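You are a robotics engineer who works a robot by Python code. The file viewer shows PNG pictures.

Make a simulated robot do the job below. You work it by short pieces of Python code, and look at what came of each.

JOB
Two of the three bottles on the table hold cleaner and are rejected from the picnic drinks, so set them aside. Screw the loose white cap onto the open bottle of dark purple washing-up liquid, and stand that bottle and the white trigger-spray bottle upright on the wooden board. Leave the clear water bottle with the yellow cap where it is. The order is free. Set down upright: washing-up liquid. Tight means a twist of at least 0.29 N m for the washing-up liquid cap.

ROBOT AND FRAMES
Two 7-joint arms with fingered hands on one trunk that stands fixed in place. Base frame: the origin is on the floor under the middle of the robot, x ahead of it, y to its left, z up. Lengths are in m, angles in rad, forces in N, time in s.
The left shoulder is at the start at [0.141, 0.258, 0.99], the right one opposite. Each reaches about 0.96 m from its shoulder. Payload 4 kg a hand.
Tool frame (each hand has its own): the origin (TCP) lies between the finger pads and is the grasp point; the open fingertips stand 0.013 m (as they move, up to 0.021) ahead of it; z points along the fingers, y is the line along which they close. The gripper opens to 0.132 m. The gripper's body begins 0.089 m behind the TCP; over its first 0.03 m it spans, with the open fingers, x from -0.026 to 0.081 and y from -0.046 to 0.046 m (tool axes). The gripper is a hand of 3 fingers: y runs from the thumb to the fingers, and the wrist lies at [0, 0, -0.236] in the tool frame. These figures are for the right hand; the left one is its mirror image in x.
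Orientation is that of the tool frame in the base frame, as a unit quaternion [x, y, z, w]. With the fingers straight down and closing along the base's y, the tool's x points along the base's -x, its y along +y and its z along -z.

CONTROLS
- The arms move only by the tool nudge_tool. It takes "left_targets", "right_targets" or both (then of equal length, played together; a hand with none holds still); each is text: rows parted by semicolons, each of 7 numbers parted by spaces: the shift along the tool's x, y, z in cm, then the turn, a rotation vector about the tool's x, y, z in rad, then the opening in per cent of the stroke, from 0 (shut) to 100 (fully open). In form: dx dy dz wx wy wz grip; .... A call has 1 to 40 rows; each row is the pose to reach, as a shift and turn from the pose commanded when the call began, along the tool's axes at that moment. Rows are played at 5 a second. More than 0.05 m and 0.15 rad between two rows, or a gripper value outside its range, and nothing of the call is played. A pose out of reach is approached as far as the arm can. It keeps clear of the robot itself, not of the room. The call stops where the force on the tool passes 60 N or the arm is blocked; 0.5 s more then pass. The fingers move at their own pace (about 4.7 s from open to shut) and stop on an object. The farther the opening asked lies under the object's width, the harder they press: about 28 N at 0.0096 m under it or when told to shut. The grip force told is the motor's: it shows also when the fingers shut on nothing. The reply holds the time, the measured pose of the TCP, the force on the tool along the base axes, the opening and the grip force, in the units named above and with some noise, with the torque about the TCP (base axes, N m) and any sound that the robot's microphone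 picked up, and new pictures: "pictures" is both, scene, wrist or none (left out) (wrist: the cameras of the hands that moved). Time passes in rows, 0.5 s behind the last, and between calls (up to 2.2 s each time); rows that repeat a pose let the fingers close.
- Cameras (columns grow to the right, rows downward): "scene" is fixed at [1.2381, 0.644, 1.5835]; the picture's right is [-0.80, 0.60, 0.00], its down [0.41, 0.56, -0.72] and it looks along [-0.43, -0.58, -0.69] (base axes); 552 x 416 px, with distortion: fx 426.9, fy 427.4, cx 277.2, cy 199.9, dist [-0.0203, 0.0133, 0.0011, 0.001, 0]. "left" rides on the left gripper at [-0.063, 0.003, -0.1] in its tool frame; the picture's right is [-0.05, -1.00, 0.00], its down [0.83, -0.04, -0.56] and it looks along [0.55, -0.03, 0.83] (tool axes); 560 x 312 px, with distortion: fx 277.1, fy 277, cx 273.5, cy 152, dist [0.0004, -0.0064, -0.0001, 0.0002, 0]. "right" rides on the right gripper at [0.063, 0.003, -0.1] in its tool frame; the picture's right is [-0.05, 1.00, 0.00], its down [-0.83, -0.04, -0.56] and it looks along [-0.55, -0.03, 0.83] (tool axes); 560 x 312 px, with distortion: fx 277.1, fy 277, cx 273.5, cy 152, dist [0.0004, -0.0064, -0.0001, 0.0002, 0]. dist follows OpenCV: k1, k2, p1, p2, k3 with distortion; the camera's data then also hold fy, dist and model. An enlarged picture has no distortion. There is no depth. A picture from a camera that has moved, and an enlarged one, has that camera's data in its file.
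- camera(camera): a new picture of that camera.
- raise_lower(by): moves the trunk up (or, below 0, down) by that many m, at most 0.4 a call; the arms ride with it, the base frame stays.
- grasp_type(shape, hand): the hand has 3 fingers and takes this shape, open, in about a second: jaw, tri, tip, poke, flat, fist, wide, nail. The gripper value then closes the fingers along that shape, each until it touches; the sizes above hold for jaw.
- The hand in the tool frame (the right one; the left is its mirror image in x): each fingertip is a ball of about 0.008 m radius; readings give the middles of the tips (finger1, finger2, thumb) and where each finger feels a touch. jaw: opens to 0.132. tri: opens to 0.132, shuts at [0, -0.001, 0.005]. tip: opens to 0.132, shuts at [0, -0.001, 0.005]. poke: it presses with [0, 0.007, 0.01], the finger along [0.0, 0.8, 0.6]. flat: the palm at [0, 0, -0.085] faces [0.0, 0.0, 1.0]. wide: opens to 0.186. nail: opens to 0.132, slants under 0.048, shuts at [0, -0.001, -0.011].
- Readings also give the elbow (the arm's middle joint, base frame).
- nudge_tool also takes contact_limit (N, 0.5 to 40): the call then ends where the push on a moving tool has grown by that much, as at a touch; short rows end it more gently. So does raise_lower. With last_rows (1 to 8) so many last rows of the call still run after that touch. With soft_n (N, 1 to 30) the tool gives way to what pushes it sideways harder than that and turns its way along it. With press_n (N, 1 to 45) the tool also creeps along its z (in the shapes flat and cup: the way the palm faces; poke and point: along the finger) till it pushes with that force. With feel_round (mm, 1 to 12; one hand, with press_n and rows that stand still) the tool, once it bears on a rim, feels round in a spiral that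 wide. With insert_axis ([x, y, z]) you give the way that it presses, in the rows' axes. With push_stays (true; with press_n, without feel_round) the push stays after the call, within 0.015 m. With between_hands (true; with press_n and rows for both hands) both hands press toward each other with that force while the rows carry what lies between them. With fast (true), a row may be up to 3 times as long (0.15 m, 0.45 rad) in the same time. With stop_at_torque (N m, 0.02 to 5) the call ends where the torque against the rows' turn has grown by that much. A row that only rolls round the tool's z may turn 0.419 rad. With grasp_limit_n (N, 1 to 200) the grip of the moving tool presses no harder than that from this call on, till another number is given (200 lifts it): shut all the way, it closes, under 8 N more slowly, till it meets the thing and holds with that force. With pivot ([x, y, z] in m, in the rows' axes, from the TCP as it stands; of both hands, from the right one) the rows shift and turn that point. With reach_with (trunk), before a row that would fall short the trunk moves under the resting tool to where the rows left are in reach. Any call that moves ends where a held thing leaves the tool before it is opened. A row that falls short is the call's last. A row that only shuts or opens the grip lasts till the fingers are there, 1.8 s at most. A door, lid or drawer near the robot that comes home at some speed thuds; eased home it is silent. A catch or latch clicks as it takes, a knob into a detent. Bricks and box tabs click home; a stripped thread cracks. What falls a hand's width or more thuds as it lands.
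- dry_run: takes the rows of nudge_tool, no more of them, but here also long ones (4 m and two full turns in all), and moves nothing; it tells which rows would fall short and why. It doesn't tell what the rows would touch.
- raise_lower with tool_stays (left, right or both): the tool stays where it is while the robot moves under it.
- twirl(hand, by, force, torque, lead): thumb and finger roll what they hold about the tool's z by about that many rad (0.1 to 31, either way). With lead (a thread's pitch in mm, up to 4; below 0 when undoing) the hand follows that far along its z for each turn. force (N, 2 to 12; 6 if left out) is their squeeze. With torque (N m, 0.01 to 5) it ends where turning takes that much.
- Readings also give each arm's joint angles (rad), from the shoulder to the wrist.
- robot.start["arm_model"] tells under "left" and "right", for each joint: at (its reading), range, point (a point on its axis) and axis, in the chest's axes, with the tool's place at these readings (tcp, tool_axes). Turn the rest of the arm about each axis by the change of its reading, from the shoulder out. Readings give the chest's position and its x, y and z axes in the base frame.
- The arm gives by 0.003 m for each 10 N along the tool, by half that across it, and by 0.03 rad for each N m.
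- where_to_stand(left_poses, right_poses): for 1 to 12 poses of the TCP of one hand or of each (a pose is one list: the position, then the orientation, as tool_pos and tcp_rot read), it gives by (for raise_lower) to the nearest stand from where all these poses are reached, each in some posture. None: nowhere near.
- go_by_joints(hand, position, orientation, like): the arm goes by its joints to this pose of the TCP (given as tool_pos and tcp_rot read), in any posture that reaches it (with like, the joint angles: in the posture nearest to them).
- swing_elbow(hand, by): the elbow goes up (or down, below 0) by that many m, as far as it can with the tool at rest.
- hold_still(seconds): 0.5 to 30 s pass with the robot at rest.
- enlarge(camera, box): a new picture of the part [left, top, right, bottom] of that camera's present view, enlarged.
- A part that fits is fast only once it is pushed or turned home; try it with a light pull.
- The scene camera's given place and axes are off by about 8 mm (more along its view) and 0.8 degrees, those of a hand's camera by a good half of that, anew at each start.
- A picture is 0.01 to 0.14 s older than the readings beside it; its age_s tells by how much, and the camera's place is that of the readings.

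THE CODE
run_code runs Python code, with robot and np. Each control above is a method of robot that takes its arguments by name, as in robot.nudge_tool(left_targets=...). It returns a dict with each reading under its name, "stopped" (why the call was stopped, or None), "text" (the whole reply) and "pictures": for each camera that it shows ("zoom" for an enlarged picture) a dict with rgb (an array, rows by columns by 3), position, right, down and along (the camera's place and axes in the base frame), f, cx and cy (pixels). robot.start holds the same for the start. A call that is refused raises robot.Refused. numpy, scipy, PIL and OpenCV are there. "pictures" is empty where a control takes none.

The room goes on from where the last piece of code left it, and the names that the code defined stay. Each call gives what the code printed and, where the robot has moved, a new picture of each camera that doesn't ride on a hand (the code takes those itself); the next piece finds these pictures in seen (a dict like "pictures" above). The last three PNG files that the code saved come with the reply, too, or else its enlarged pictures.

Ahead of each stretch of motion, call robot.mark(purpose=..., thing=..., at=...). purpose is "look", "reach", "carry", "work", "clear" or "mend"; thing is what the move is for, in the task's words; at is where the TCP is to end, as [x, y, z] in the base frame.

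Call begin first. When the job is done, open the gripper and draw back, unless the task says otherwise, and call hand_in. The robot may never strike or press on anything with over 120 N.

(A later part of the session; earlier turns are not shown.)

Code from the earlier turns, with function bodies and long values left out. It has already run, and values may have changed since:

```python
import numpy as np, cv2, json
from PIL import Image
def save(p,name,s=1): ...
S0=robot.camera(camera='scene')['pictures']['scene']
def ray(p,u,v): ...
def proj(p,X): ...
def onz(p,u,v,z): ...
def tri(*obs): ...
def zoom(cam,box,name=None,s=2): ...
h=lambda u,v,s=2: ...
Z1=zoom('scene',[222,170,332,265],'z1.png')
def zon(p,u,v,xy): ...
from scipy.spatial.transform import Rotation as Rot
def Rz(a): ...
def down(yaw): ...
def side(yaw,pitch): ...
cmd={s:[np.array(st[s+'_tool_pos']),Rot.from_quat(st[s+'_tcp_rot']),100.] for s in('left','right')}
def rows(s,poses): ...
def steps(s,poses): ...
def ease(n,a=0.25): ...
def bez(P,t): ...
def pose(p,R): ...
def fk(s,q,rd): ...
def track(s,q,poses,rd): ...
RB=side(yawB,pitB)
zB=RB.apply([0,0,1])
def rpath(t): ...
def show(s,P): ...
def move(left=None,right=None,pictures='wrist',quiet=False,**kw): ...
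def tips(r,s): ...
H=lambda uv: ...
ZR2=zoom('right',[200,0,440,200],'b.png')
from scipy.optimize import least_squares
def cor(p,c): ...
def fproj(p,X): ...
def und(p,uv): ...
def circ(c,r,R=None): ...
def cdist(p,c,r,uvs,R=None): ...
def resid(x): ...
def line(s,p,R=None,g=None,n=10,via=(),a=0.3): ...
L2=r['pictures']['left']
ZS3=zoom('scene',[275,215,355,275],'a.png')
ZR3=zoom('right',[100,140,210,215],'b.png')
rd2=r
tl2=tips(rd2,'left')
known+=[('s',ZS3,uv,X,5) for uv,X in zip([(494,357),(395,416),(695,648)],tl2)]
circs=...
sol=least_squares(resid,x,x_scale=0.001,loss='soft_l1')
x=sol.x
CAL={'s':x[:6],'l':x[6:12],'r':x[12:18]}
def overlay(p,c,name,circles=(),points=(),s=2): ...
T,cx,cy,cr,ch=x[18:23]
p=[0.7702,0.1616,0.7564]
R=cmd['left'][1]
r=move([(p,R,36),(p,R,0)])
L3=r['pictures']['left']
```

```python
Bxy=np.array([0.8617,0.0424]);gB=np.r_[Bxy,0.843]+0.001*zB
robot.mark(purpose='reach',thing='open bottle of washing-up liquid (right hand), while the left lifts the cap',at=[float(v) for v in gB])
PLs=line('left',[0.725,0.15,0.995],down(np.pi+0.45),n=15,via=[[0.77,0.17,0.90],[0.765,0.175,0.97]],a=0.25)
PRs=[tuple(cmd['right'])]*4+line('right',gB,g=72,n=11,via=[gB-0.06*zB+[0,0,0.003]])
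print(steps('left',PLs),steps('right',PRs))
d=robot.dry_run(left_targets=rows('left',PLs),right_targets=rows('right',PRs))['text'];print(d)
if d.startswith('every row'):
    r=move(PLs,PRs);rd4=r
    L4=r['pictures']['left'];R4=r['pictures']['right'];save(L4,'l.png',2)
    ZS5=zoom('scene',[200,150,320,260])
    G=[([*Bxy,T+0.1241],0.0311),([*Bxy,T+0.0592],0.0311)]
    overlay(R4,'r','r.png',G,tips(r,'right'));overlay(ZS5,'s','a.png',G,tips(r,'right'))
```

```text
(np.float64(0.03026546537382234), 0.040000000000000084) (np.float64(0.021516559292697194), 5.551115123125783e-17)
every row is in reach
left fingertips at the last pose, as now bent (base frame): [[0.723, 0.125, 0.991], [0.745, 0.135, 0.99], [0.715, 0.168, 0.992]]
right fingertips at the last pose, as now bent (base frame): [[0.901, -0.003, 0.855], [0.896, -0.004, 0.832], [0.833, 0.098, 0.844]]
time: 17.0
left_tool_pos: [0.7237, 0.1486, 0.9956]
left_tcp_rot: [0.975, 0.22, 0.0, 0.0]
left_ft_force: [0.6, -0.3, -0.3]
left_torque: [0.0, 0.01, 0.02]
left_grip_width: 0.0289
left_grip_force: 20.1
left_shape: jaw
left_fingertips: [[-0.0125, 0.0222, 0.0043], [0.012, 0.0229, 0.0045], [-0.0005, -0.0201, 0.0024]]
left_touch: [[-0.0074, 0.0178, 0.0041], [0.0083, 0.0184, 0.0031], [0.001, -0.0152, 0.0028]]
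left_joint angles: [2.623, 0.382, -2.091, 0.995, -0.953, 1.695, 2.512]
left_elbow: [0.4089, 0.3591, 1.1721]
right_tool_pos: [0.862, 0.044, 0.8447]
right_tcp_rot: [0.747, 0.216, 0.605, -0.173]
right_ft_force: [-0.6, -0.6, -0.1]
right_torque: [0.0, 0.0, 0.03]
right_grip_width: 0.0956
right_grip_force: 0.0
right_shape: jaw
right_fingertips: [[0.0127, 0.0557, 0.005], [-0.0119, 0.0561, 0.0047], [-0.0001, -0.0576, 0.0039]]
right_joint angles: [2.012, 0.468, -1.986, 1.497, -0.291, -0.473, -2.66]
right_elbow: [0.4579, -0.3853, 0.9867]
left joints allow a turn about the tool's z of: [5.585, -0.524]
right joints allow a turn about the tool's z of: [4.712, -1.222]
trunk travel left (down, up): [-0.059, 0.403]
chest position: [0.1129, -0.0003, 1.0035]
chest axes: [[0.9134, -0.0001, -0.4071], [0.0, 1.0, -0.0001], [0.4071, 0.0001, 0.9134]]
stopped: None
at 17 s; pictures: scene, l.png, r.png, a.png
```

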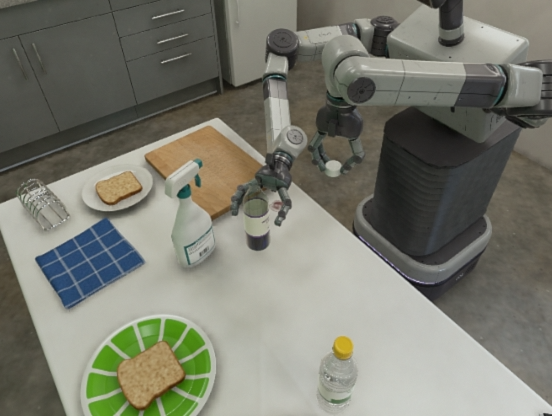

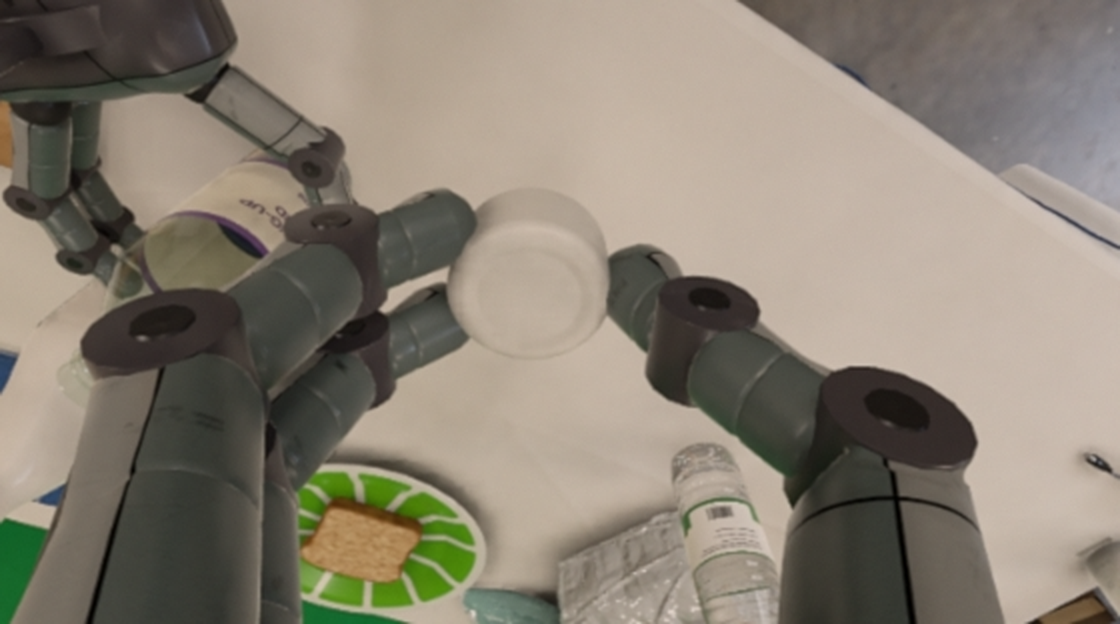

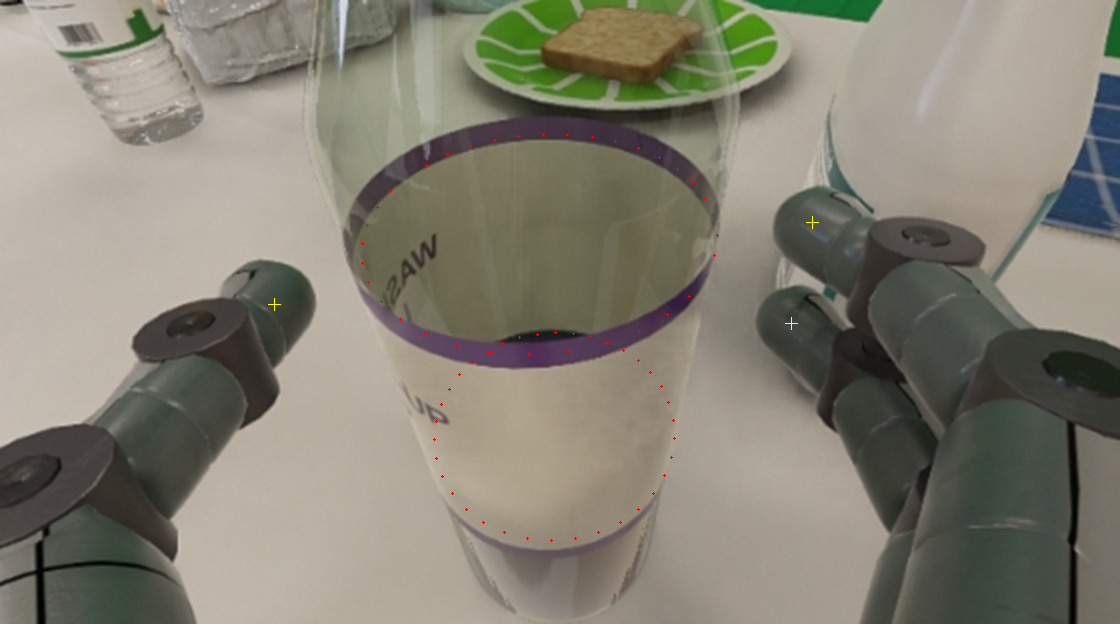

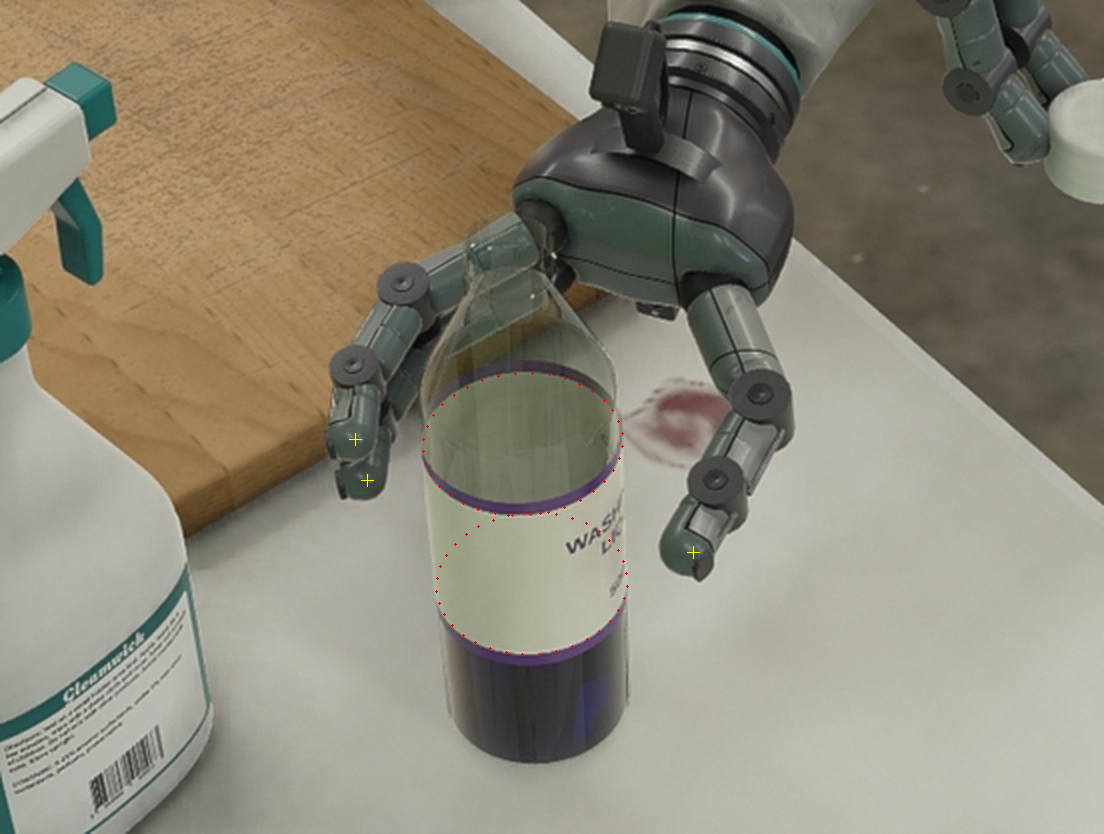

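```python
R4b=robot.camera(camera='right')['pictures']['right']
overlay(R4b,'r','b.png',G,tips(rd4,'right'))
p=gB+RB.apply([0,-0.0008,-0.001])
robot.mark(purpose='reach',thing='open bottle of washing-up liquid',at=[float(v) for v in p])
r=move(right=[(p,RB,66),(p,RB,0)]);rd5=r
R5=r['pictures']['right']
ZS6=zoom('scene',[200,150,320,260])
overlay(R5,'r','r.png',G,tips(r,'right'));overlay(ZS6,'s','a.png',G,tips(r,'right'))
```

```text
time: 19.5
left_tool_pos: [0.7238, 0.1485, 0.9951]
left_tcp_rot: [0.974, 0.225, -0.001, 0.0]
left_ft_force: [0.2, 0.1, -0.9]
left_torque: [0.01, 0.01, 0.05]
left_grip_width: 0.0289
left_grip_force: 19.9
left_shape: jaw
left_fingertips: [[-0.0125, 0.0222, 0.0043], [0.012, 0.0229, 0.0045], [-0.0005, -0.0201, 0.0024]]
left_touch: [[-0.0075, 0.0181, 0.004], [0.0077, 0.0195, 0.0037], [0.0012, -0.0145, 0.0024]]
left_joint angles: [2.623, 0.38, -2.091, 0.995, -0.953, 1.695, 2.52]
left_elbow: [0.4132, 0.3591, 1.1711]
right_tool_pos: [0.8612, 0.045, 0.8449]
right_tcp_rot: [0.746, 0.217, 0.605, -0.173]
right_ft_force: [0.8, 0.3, 0.7]
right_torque: [-0.01, -0.03, 0.0]
right_grip_width: 0.0529
right_grip_force: 28.2
right_shape: jaw
right_fingertips: [[0.0115, 0.0349, 0.0051], [-0.0124, 0.0352, 0.0046], [-0.0001, -0.0345, 0.0041]]
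right_touch: [[0.0106, 0.0287, 0.0035], [-0.0119, 0.0304, 0.0041], [-0.0001, -0.0297, 0.0021]]
right_joint angles: [2.014, 0.468, -1.988, 1.501, -0.29, -0.476, -2.662]
right_elbow: [0.4567, -0.3843, 0.9879]
right joints allow a turn about the tool's z of: [4.712, -1.047]
trunk travel left (down, up): [-0.059, 0.403]
chest position: [0.113, -0.0002, 1.0035]
chest axes: [[0.9134, 0.0, -0.4071], [0.0, 1.0, -0.0002], [0.4071, 0.0002, 0.9134]]
stopped: None
at 20 s; pictures: scene, b.png, r.png, a.png
```

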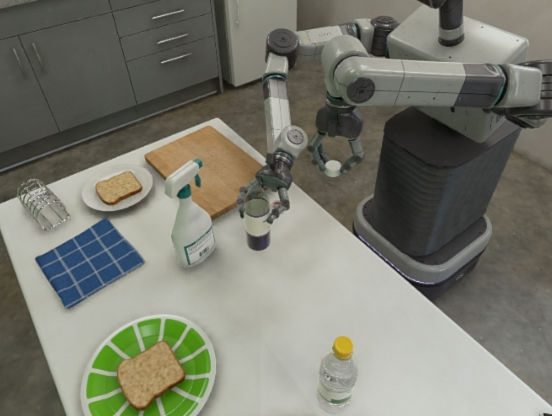

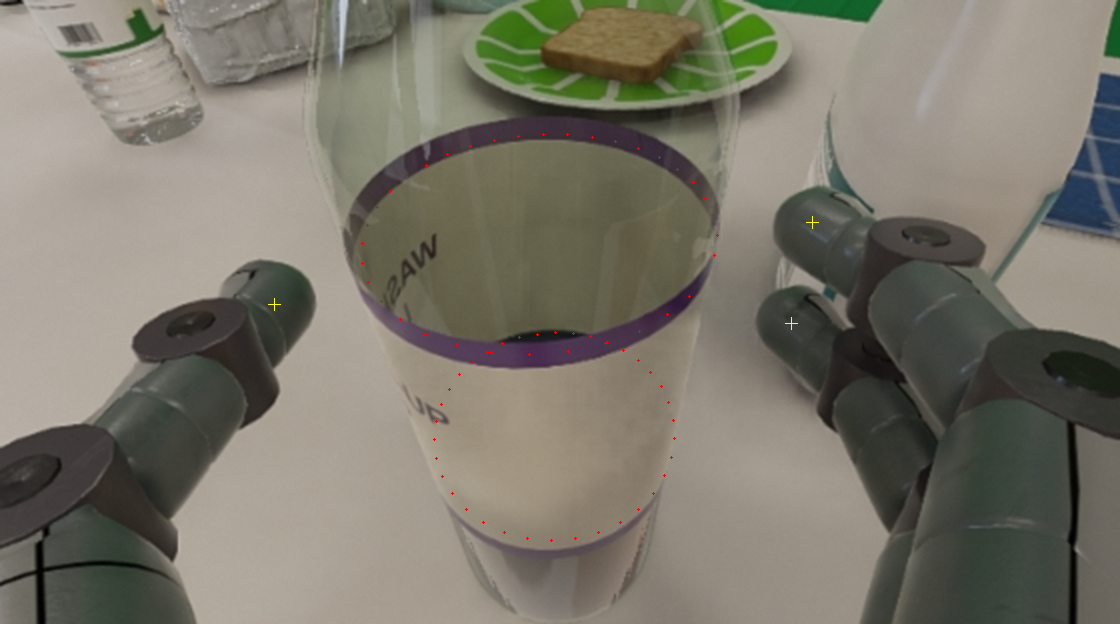

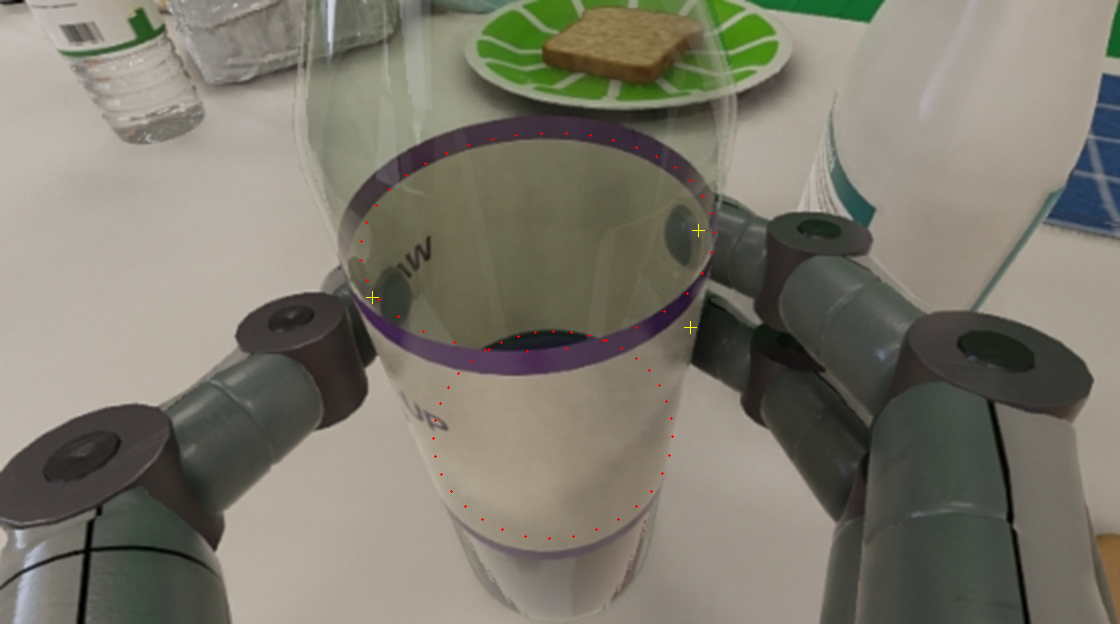

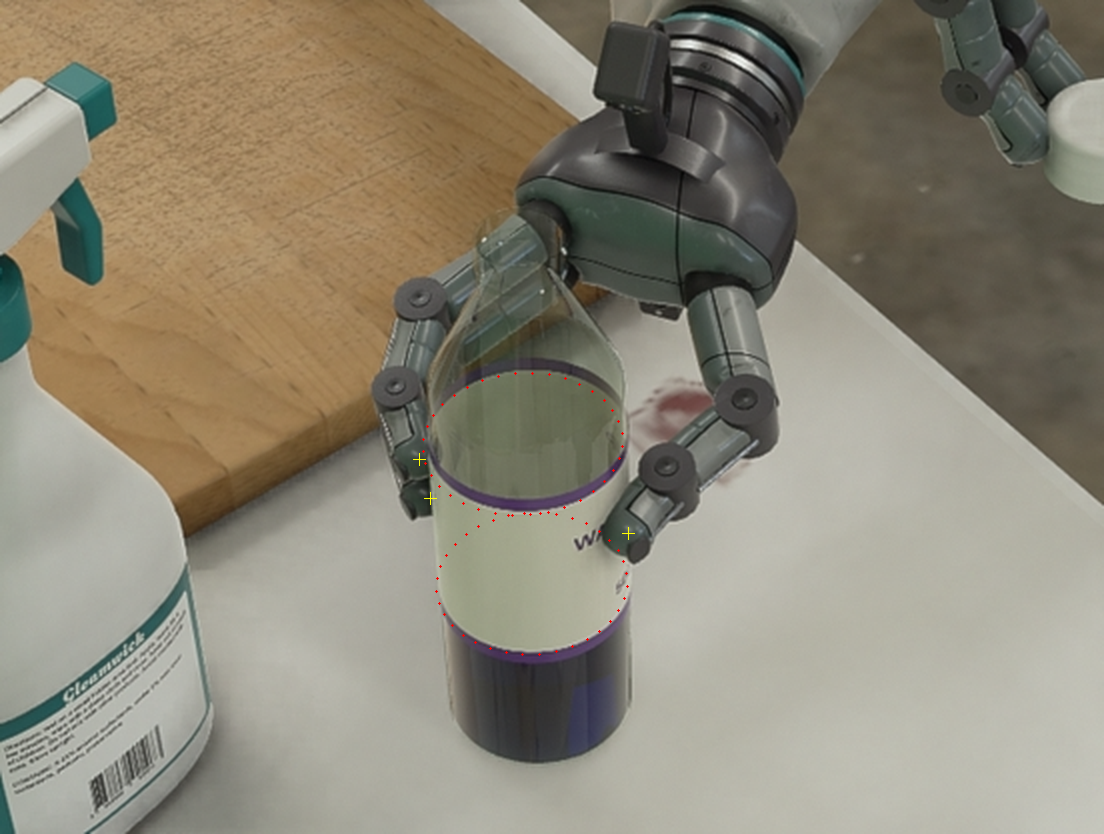

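```python
from scipy.ndimage import map_coordinates,gaussian_filter
def edges(p,q,c,r,R=None,sign=1,w=8,front=False,thr=8):
    # edge where brightness rises going along sign*(-axis)
    g=gaussian_filter(p['rgb'][:,:,1].astype(float),0.7)
    ax=np.array([0,0,1.]) if R is None else R.apply([0,0,1])
    X=circ(c,r,R);P=proj(q,X);P2=proj(q,X-0.002*sign*ax);out=[]
    for i in range(1,180,3):
        n3=(X[i]-c)/r;v=q['position']-X[i];v=v-ax*(v@ax);v/=np.linalg.norm(v)
        if abs(n3@v)<0.35 or (front and n3@v<0): continue
        t=P[i+1]-P[i-1];n=np.array([t[1],-t[0]]);n/=np.linalg.norm(n)
        if n@(P2[i]-P[i])<0:n=-n
        s=np.arange(-w,w,0.1);pp=P[i]+s[:,None]*n
        v=map_coordinates(g,[pp[:,1],pp[:,0]],order=3,mode='nearest');d=np.gradient(v)*10;k=np.argmax(d)
        if d[k]>thr and 2<k<len(s)-3: out.append(tuple(H(pp[k])))
    return out
h1,h2,br=0.1241,0.0592,0.0311
circs=[c for c in circs if c[0] not in('rT','rB')]
for p,c in((ZS5,'s'),(R4b,'r'),(ZR2,'r')):
    q=cor(p,CAL[c])
    e1=edges(p,q,np.r_[Bxy,T+h1],br,w=10 if p is R4b else 3);e2=edges(p,q,np.r_[Bxy,T+h2],br,sign=-1,front=True,w=6 if p is R4b else 3)
    print(len(e1),len(e2));circs+=[('rT',c,p,e1,6),('rB',c,p,e2,6)]
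known+=[('s',ZS5,uv,X,5) for uv,X in zip([(352,437),(364,478),(686,549)],tips(rd4,'right'))]
sol=least_squares(resid,x,x_scale=0.001,loss='soft_l1');x=sol.x
CAL={'s':x[:6],'l':x[6:12],'r':x[12:18]};print(CAL);print(x[18:29])
T=x[18];br,h1,h2=x[25:28];Bxy=x[23:25].copy()
def fitbottle(obs,base,tilt=(0,0),ws=(10,3)):
    b=np.r_[base,tilt]
    def geo(b):
        R=Rot.from_rotvec([b[3],b[4],0]);return R,b[:3]+R.apply([0,0,h1]),b[:3]+R.apply([0,0,h2])
    for w in ws:
        R,c1,c2=geo(b);E=[]
        for p,c in obs:
            q=cor(p,CAL[c]);k=1.5 if c=='r' else 0.7
            E.append((q,[und(p,e) for e in edges(p,q,c1,br,R,1,w*k)],[und(p,e) for e in edges(p,q,c2,br,R,-1,w*k,True)]))
        def f(b):
            R,c1,c2=geo(b);return np.concatenate([np.r_[cdist(q,c1,br,e1,R),cdist(q,c2,br,e2,R)] for q,e1,e2 in E])
        s=least_squares(f,b,x_scale=0.001,loss='cauchy',f_scale=0.7 if w<5 else 2);b=s.x
    print('n',[(len(e[1]),len(e[2])) for e in E],'med res',np.median(abs(s.fun)),'base',b[:3],'tilt',b[3:],'top',b[:3]+geo(b)[0].apply([0,0,0.208]))
    return b
b=fitbottle([(ZS5,'s'),(R4b,'r')],np.r_[Bxy,T])
b=fitbottle([(ZS6,'s'),(R5,'r')],np.r_[Bxy,T])
for uv in [(352,103),(355,170),(299,103),(405,103)]: print(zon(cor(Z1,CAL['s']),*h(*uv),x[23:25]))
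```

```text
44 22
46 16
46 21
{'s': array([ 0.0106,  0.0001,  0.0009, -0.0098, -0.0159,  0.0064]), 'l': array([ 0.0009,  0.    , -0.0011, -0.0028,  0.0002,  0.003 ]), 'r': array([ 0.0018, -0.0035,  0.0043,  0.0026, -0.0012, -0.0016])}
[0.7422 0.77   0.16   0.0175 0.016  0.8612 0.0428 0.0312 0.1243 0.0598
 0.0283]
n [(44, 22), (46, 16)] med res 0.19895041675544675 base [0.8608 0.0427 0.742 ] tilt [-0.0014  0.0025] top [0.8613 0.043  0.95  ]
n [(44, 22), (44, 16)] med res 0.36452473072626074 base [0.8611 0.0426 0.7422] tilt [-0.0008 -0.0139] top [0.8582 0.0427 0.9501]
[0.8608 0.0431 0.9501]
[0.8612 0.0428 0.9271]
[0.8723 0.0364 0.9516]
[0.8495 0.0502 0.9491]
at 20 s; pictures: none, as the robot has not moved
```

```python
RW=Rot.from_rotvec([0,0.012,0])*RB
pW=np.array([0.71,0.045,0.8425])
robot.mark(purpose='carry',thing='open bottle of washing-up liquid, to where both hands reach it',at=[float(v) for v in pW])
p0=cmd['right'][0]
P=line('right',pW+[0,0,0.007],RW,n=14,via=[p0+[0,0,0.03],pW+[0,0,0.025]])
print(steps('right',P))
r=move(right=P);rd6=r
R6=r['pictures']['right'];save(R6,'r.png',2)
c=proj(S0,pW);ZS7=zoom('scene',[int(c[0]-60),int(c[1]-60),int(c[0]+60),int(c[1]+45)],'a.png')
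b=fitbottle([(ZS7,'s'),(R6,'r')],np.r_[Bxy,T]+np.array(r['right_tool_pos'])-rd5['right_tool_pos'])
```

```text
(np.float64(0.022850724329664868), 0.0012244897959184475)
time: 22.5
left_tool_pos: [0.7237, 0.1485, 0.9951]
left_tcp_rot: [0.974, 0.225, -0.001, 0.0]
left_ft_force: [-0.6, -0.2, -0.1]
left_torque: [0.01, -0.03, 0.01]
left_grip_width: 0.0289
left_grip_force: 19.5
left_shape: jaw
left_fingertips: [[-0.0118, 0.0216, 0.0041], [0.012, 0.0229, 0.0045], [-0.0003, -0.0208, 0.0032]]
left_touch: [[-0.0078, 0.0179, 0.0045], [0.0075, 0.0178, 0.0041], [0.0005, -0.0145, 0.0031]]
left_joint angles: [2.621, 0.38, -2.091, 0.993, -0.953, 1.695, 2.52]
left_elbow: [0.4132, 0.3591, 1.1711]
right_tool_pos: [0.7097, 0.0464, 0.852]
right_tcp_rot: [0.751, 0.215, 0.6, -0.173]
right_ft_force: [-0.5, 0.0, -1.9]
right_torque: [-0.03, -0.01, -0.03]
right_grip_width: 0.0527
right_grip_force: 28.0
right_shape: jaw
right_fingertips: [[0.0115, 0.0349, 0.0051], [-0.0124, 0.0352, 0.0046], [-0.0001, -0.0345, 0.0041]]
right_touch: [[0.0103, 0.0293, 0.0034], [-0.0122, 0.0303, 0.0034], [0.0007, -0.0298, 0.0004]]
right_joint angles: [2.124, 0.613, -2.1, 2.053, -0.213, -0.853, -2.733]
right_elbow: [0.4357, -0.4324, 1.011]
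right joints allow a turn about the tool's z of: [5.061, -0.873]
trunk travel left (down, up): [-0.059, 0.403]
chest position: [0.1126, -0.0003, 1.0036]
chest axes: [[0.9135, 0.0, -0.4068], [0.0, 1.0, -0.0001], [0.4068, 0.0001, 0.9135]]
stopped: None
n [(47, 23), (46, 16)] med res 0.19028607403913533 base [0.7082 0.0464 0.7501] tilt [ 0.0067 -0.0066] top [0.7069 0.045  0.9581]
at 23 s; pictures: scene, r.png, a.png
```

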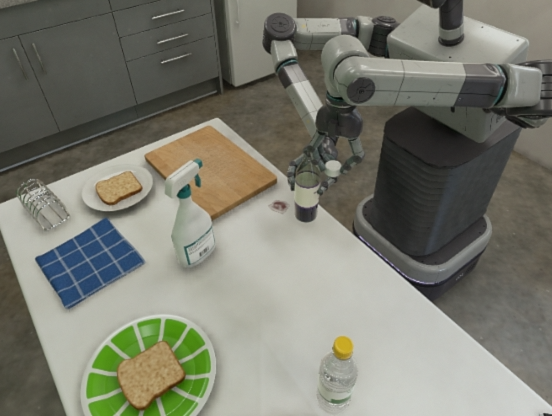

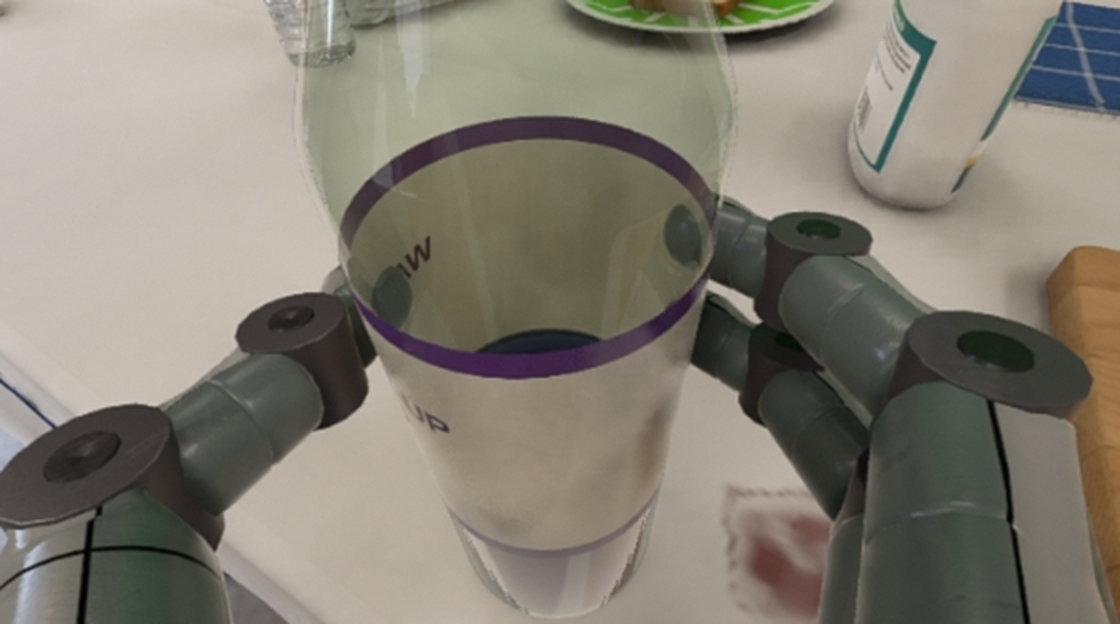

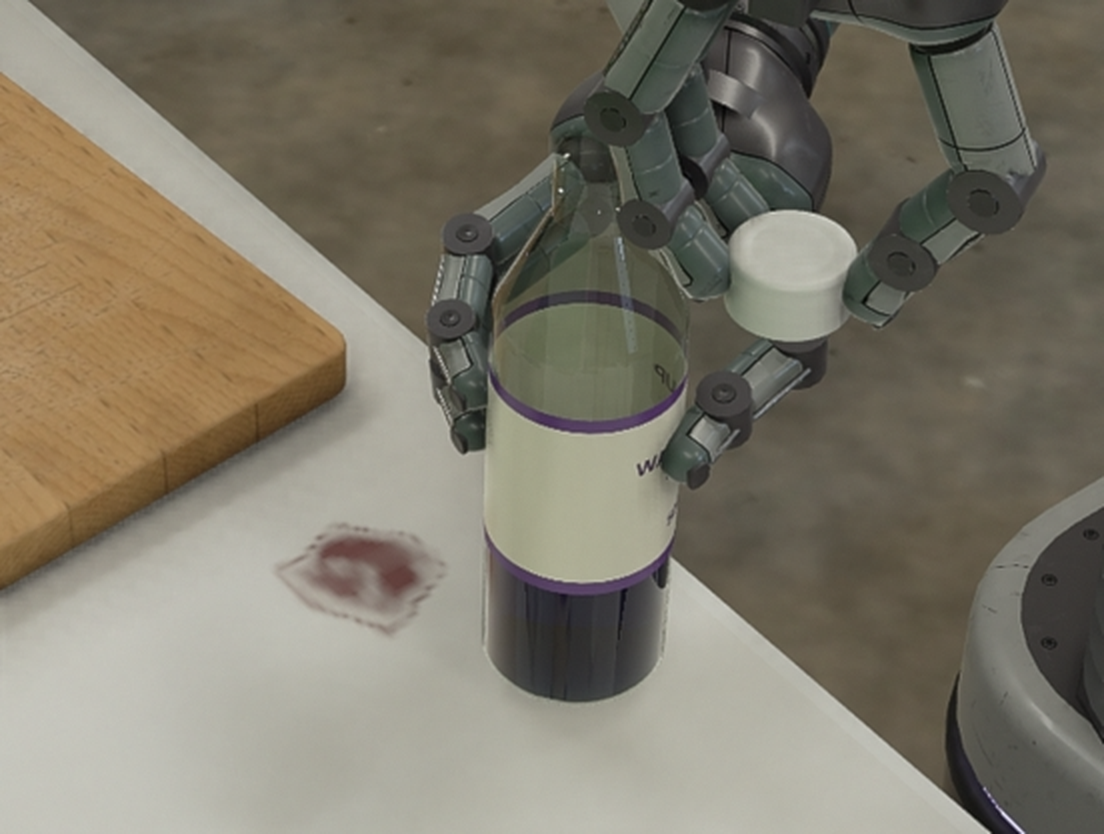

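```python
RW2=Rot.from_rotvec([-0.004,0.005,0])*RW
RL=cmd['left'][1];capT=np.array([0.0005,0.0027,0.0145])
pL=np.array([0.7078,0.0458,0.963])-RL.apply(capT)
robot.mark(purpose='carry',thing='white cap, over the neck of the washing-up liquid bottle',at=[float(v) for v in pL])
PRs=line('right',cmd['right'][0]-[0,0,0.0083],RW2,n=5);PRs+=[PRs[-1]]*5
PLs=line('left',pL,n=10,via=[pL+[0,0.01,0.018]])
r=move(PLs,PRs);rd7=r
R7=r['pictures']['right'];L7=r['pictures']['left']
ZS8=zoom('scene',[int(c[0]-60),int(c[1]-60),int(c[0]+60),int(c[1]+45)],'a.png')
b=fitbottle([(ZS8,'s'),(R7,'r')],[0.7082,0.0464,T])
cn=proj(cor(S0,CAL['s']),[0.7078,0.0458,0.957]);boxN=[int(cn[0]-46),int(cn[1]-35),int(cn[0]+46),int(cn[1]+35)]
ZS9=zoom('scene',boxN,'b.png')
ZL7=zoom('left',[185,60,345,190],'c.png')
```

```text
time: 24.7
left_tool_pos: [0.705, 0.0466, 0.979]
left_tcp_rot: [0.974, 0.225, -0.001, 0.0]
left_ft_force: [1.0, -0.5, 0.3]
left_torque: [0.01, -0.02, -0.02]
left_grip_width: 0.0289
left_grip_force: 19.7
left_shape: jaw
left_fingertips: [[-0.0118, 0.0216, 0.0041], [0.012, 0.0229, 0.0045], [-0.0003, -0.0208, 0.0032]]
left_touch: [[-0.0076, 0.0178, 0.0045], [0.0079, 0.018, 0.0042], [0.0011, -0.0143, 0.0025]]
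left_joint angles: [2.583, 0.215, -2.04, 0.977, -0.92, 1.656, 2.676]
left_elbow: [0.4273, 0.3047, 1.166]
right_tool_pos: [0.7093, 0.0465, 0.8449]
right_tcp_rot: [0.751, 0.215, 0.6, -0.173]
right_ft_force: [1.5, 1.4, 2.9]
right_torque: [0.01, -0.03, 0.01]
right_grip_width: 0.0527
right_grip_force: 27.9
right_shape: jaw
right_fingertips: [[0.0115, 0.0349, 0.0051], [-0.0124, 0.0352, 0.0046], [-0.0001, -0.0345, 0.0041]]
right_touch: [[0.0111, 0.0286, 0.0042], [-0.012, 0.0299, 0.0044], [0.0005, -0.0301, 0.0007]]
right_joint angles: [2.107, 0.611, -2.101, 2.042, -0.236, -0.853, -2.724]
right_elbow: [0.4341, -0.4314, 1.0073]
left joints allow a turn about the tool's z of: [5.76, -0.349]
right joints allow a turn about the tool's z of: [5.061, -0.873]
trunk travel left (down, up): [-0.059, 0.403]
chest position: [0.1124, -0.0006, 1.0036]
chest axes: [[0.9136, 0.0001, -0.4065], [0.0, 1.0, 0.0002], [0.4065, -0.0002, 0.9136]]
stopped: None
n [(47, 23), (46, 16)] med res 0.3295405631786673 base [0.7091 0.0449 0.7426] tilt [ 0.0049 -0.001 ] top [0.7089 0.0439 0.9506]
at 25 s; pictures: scene, a.png, b.png, c.png
```

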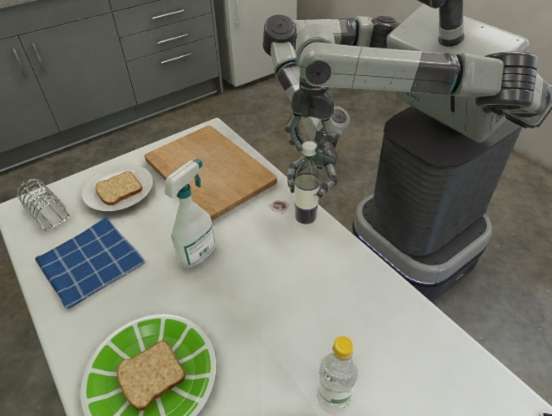

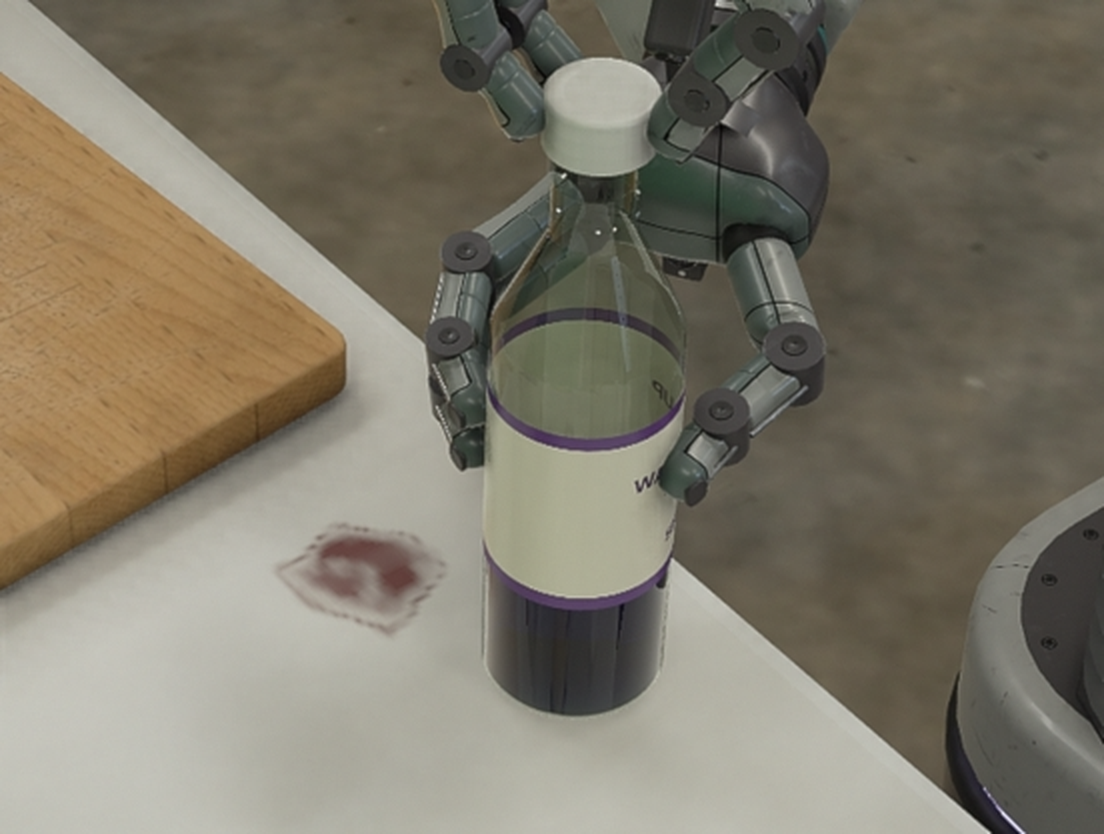

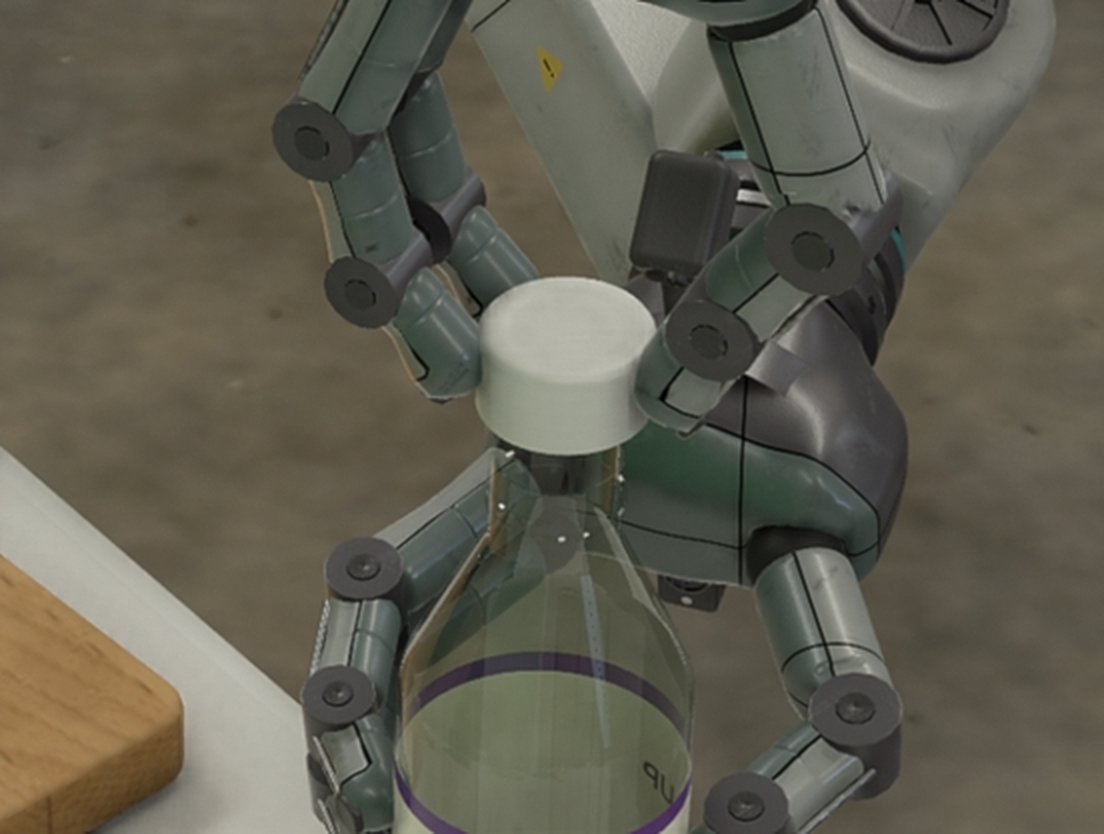

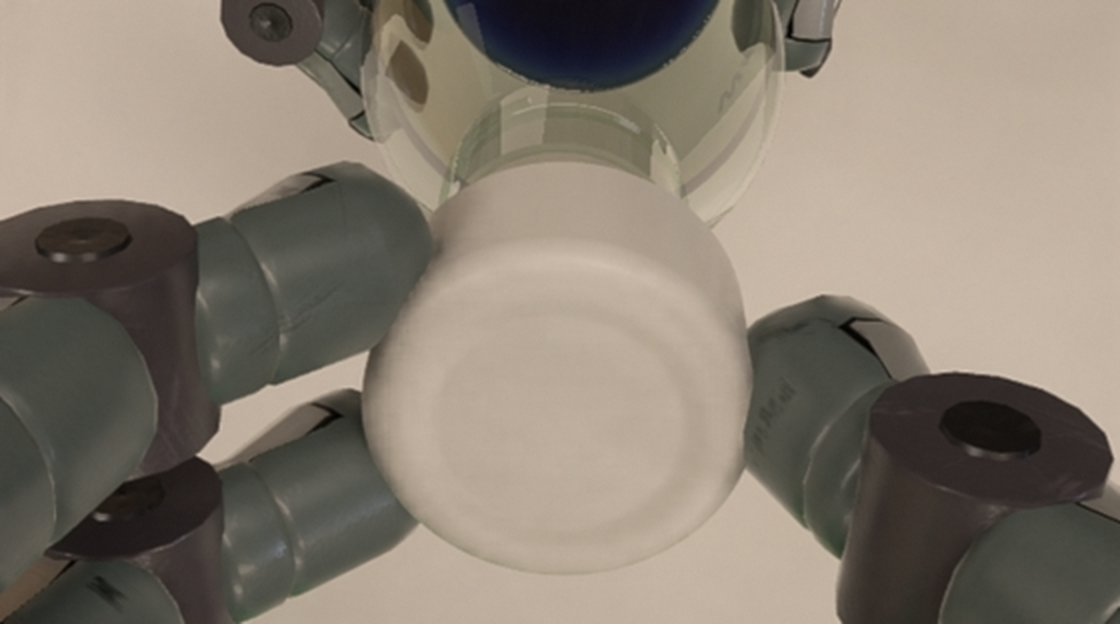

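```python
cr,ch=x[21:23]
qs=cor(ZS9,CAL['s']);ql=cor(ZL7,CAL['l'])
def fcap(v):
    R=Rot.from_rotvec([v[3],v[4],0]);cb=v[:3];ct=cb+R.apply([0,0,ch])
    U=lambda p,l:[und(p,e) for e in l]
    return np.r_[cdist(qs,ct,cr,U(ZS9,[(570,276),(479,330),(657,328)]),R),cdist(qs,cb,cr,U(ZS9,[(565,455),(476,400),(620,444)]),R),
      cdist(ql,ct,cr,U(ZL7,[(363,400),(752,390),(562,574),(430,535),(690,528)]),R)/2,cdist(ql,cb,cr,U(ZL7,[(568,160),(470,183),(670,192)]),R)/2,v[3:]/.02]
pl=np.array(rd7['left_tool_pos']);Rl=Rot.from_quat(rd7['left_tcp_rot'])
s=least_squares(fcap,np.r_[pl+Rl.apply(capT),0,0],x_scale=.001);print(s.x,s.fun,Rl.inv().apply(s.x[:3]-pl))
N=np.array([0.7089,0.0442])
G2=[(s.x[:3],cr),(s.x[:3]+[0,0,ch],cr),([*N,0.9503],0.0135),([*N,0.929],0.0135),([*N,T+h1],br),([*N,T+h2],br)]
overlay(ZS9,'s','a.png',G2);overlay(ZL7,'l','b.png',G2)
ZL8=zoom('left',[200,10,340,120]);overlay(ZL8,'l','c.png',G2)
```

```text
[ 0.707   0.045   0.9642 -0.0155 -0.002 ] [-0.312   2.6363 -1.6818 -1.3503  2.2713 -1.9859 -1.2174  2.9947 -1.045
 -2.221   1.2308 -0.0794 -0.4829  0.55   -0.7736 -0.0977] [0.0012 0.0023 0.0148]
at 25 s; pictures: a.png, b.png, c.png
```

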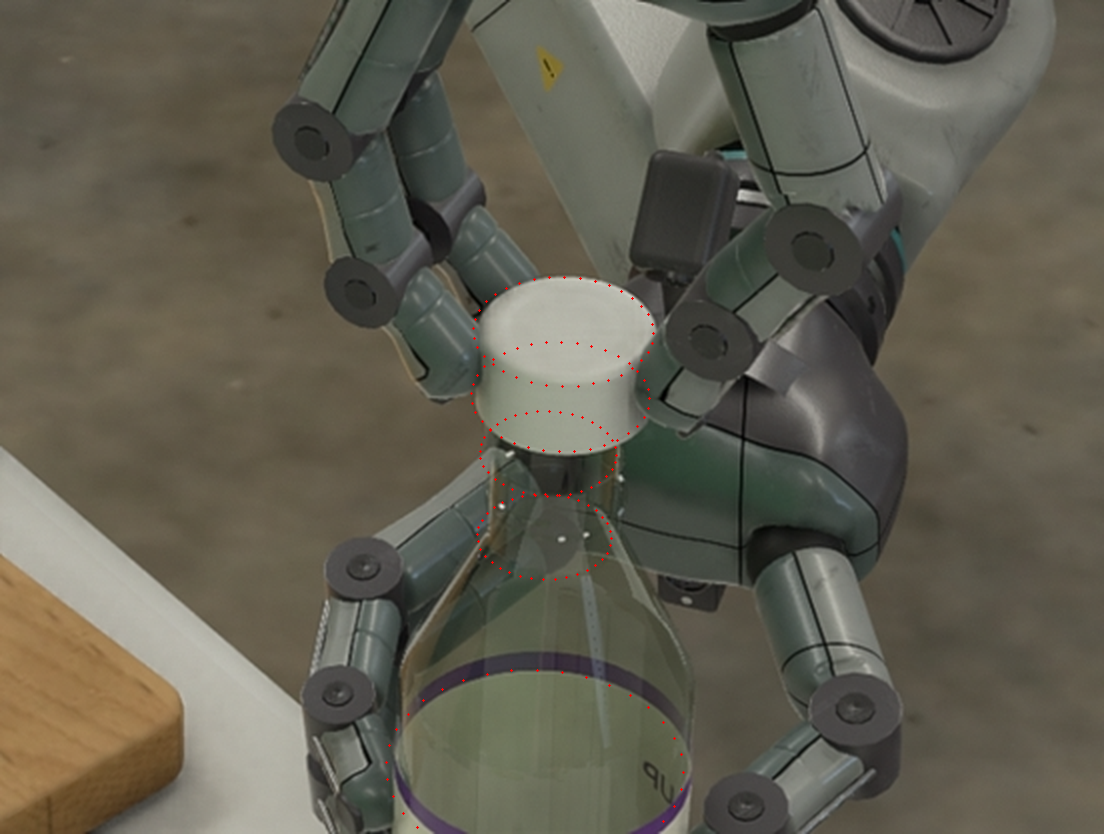

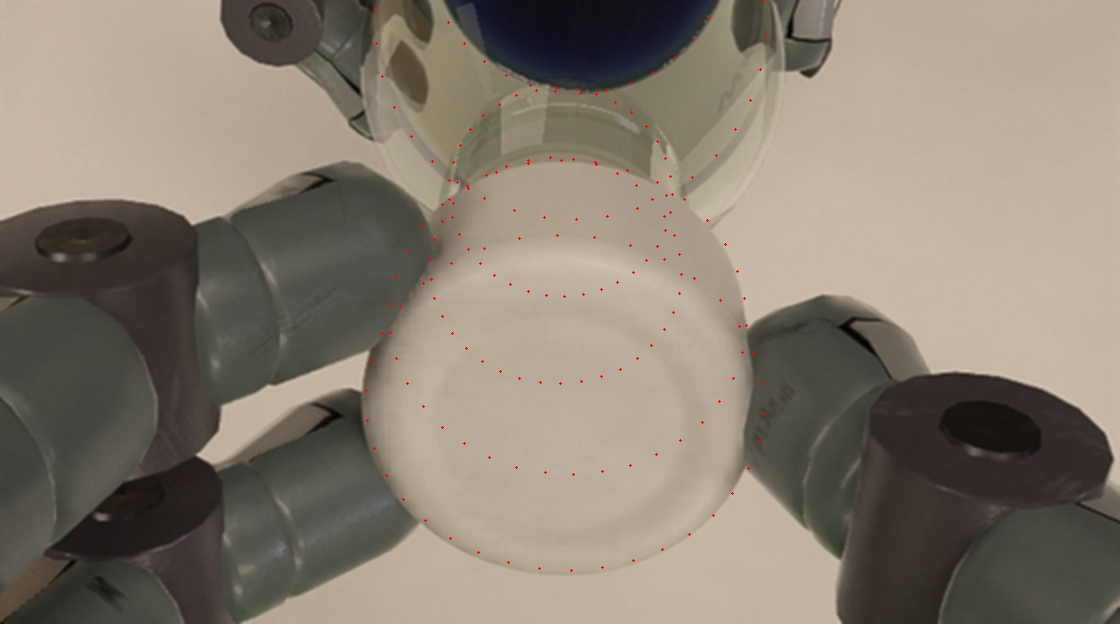

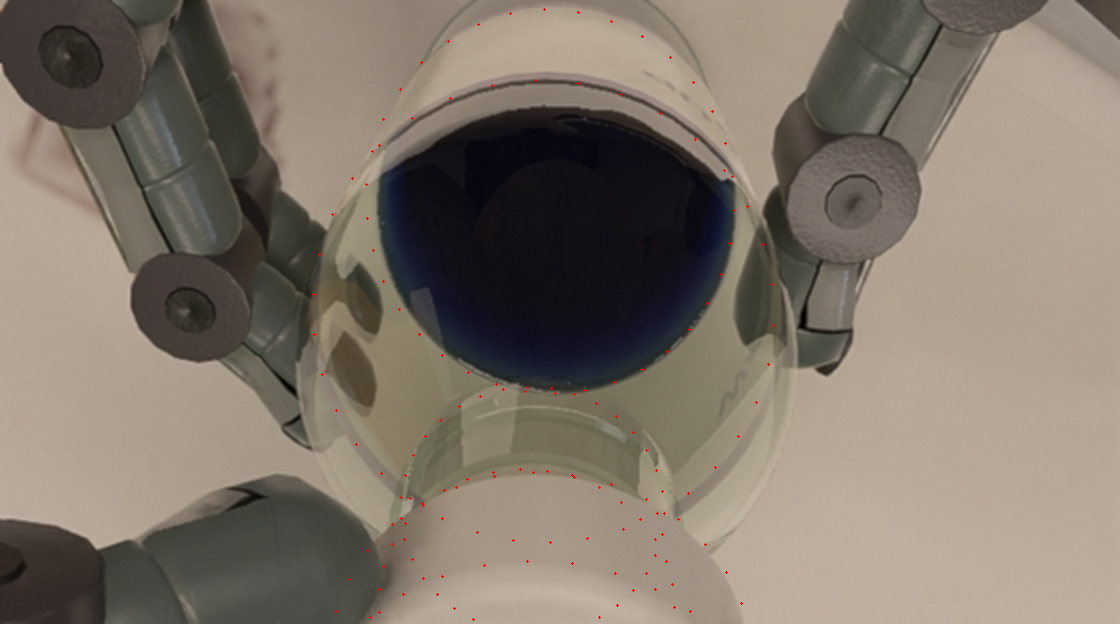

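```python
N=np.array([0.7083,0.0447]);capT=np.array([0.0008,0.0024,0.0147])
p0=cmd['left'][0]+[0.0013,-0.0003,0]
robot.mark(purpose='carry',thing='white cap onto the neck',at=[float(v) for v in p0-[0,0,0.022]])
P=[(p0-[0,0,dz],RL,0) for dz in [0.004,0.008,0.011,*np.arange(0.013,0.0291,0.002)]]
r=move(P,contact_limit=4);rd8=r
ZS10=zoom('scene',boxN,'a.png');ZL9=zoom('left',[185,60,345,190],'b.png')
```

```text
time: 27.9
left_tool_pos: [0.7064, 0.046, 0.9532]
left_tcp_rot: [0.974, 0.225, -0.001, 0.0]
left_ft_force: [-0.9, 0.2, 1.5]
left_torque: [-0.04, -0.02, -0.01]
left_grip_width: 0.0283
left_grip_force: 26.4
left_shape: jaw
left_fingertips: [[-0.0125, 0.0213, 0.0039], [0.0119, 0.0217, 0.0041], [-0.0001, -0.0209, 0.0027]]
left_touch: [[-0.0079, 0.0169, 0.0045], [0.0094, 0.0177, 0.0038], [0.0013, -0.015, 0.0034]]
left_joint angles: [2.557, 0.232, -2.044, 1.026, -0.939, 1.607, 2.695]
left_elbow: [0.4303, 0.309, 1.1601]
right_tool_pos: [0.7093, 0.0462, 0.8447]
right_tcp_rot: [0.75, 0.214, 0.601, -0.173]
right_ft_force: [1.1, 1.2, 2.4]
right_torque: [-0.02, -0.03, 0.05]
right_grip_width: 0.0525
right_grip_force: 28.2
right_shape: jaw
right_fingertips: [[0.0115, 0.0349, 0.0051], [-0.0124, 0.0352, 0.0046], [-0.0001, -0.0345, 0.0041]]
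right_touch: [[0.0111, 0.029, 0.0046], [-0.0116, 0.0305, 0.0042], [0.0, -0.0317, 0.0]]
right_joint angles: [2.107, 0.611, -2.103, 2.042, -0.236, -0.853, -2.724]
right_elbow: [0.4341, -0.4314, 1.0073]
left joints allow a turn about the tool's z of: [5.76, -0.349]
trunk travel left (down, up): [-0.059, 0.403]
chest position: [0.1101, 0.0002, 1.0023]
chest axes: [[0.9137, 0.0001, -0.4063], [0.0, 1.0, 0.0003], [0.4063, -0.0003, 0.9137]]
stopped in row 12 (left hand): the force on the tool changed by as much as was asked; the commanded pose now lies on the row's line, as far along as the tool got
stopped: stopped in row 12 (left hand): the force on the tool changed by as much as was asked; the commanded pose now lies on the row's line, as far along as the tool got
at 28 s; pictures: scene, a.png, b.png
```

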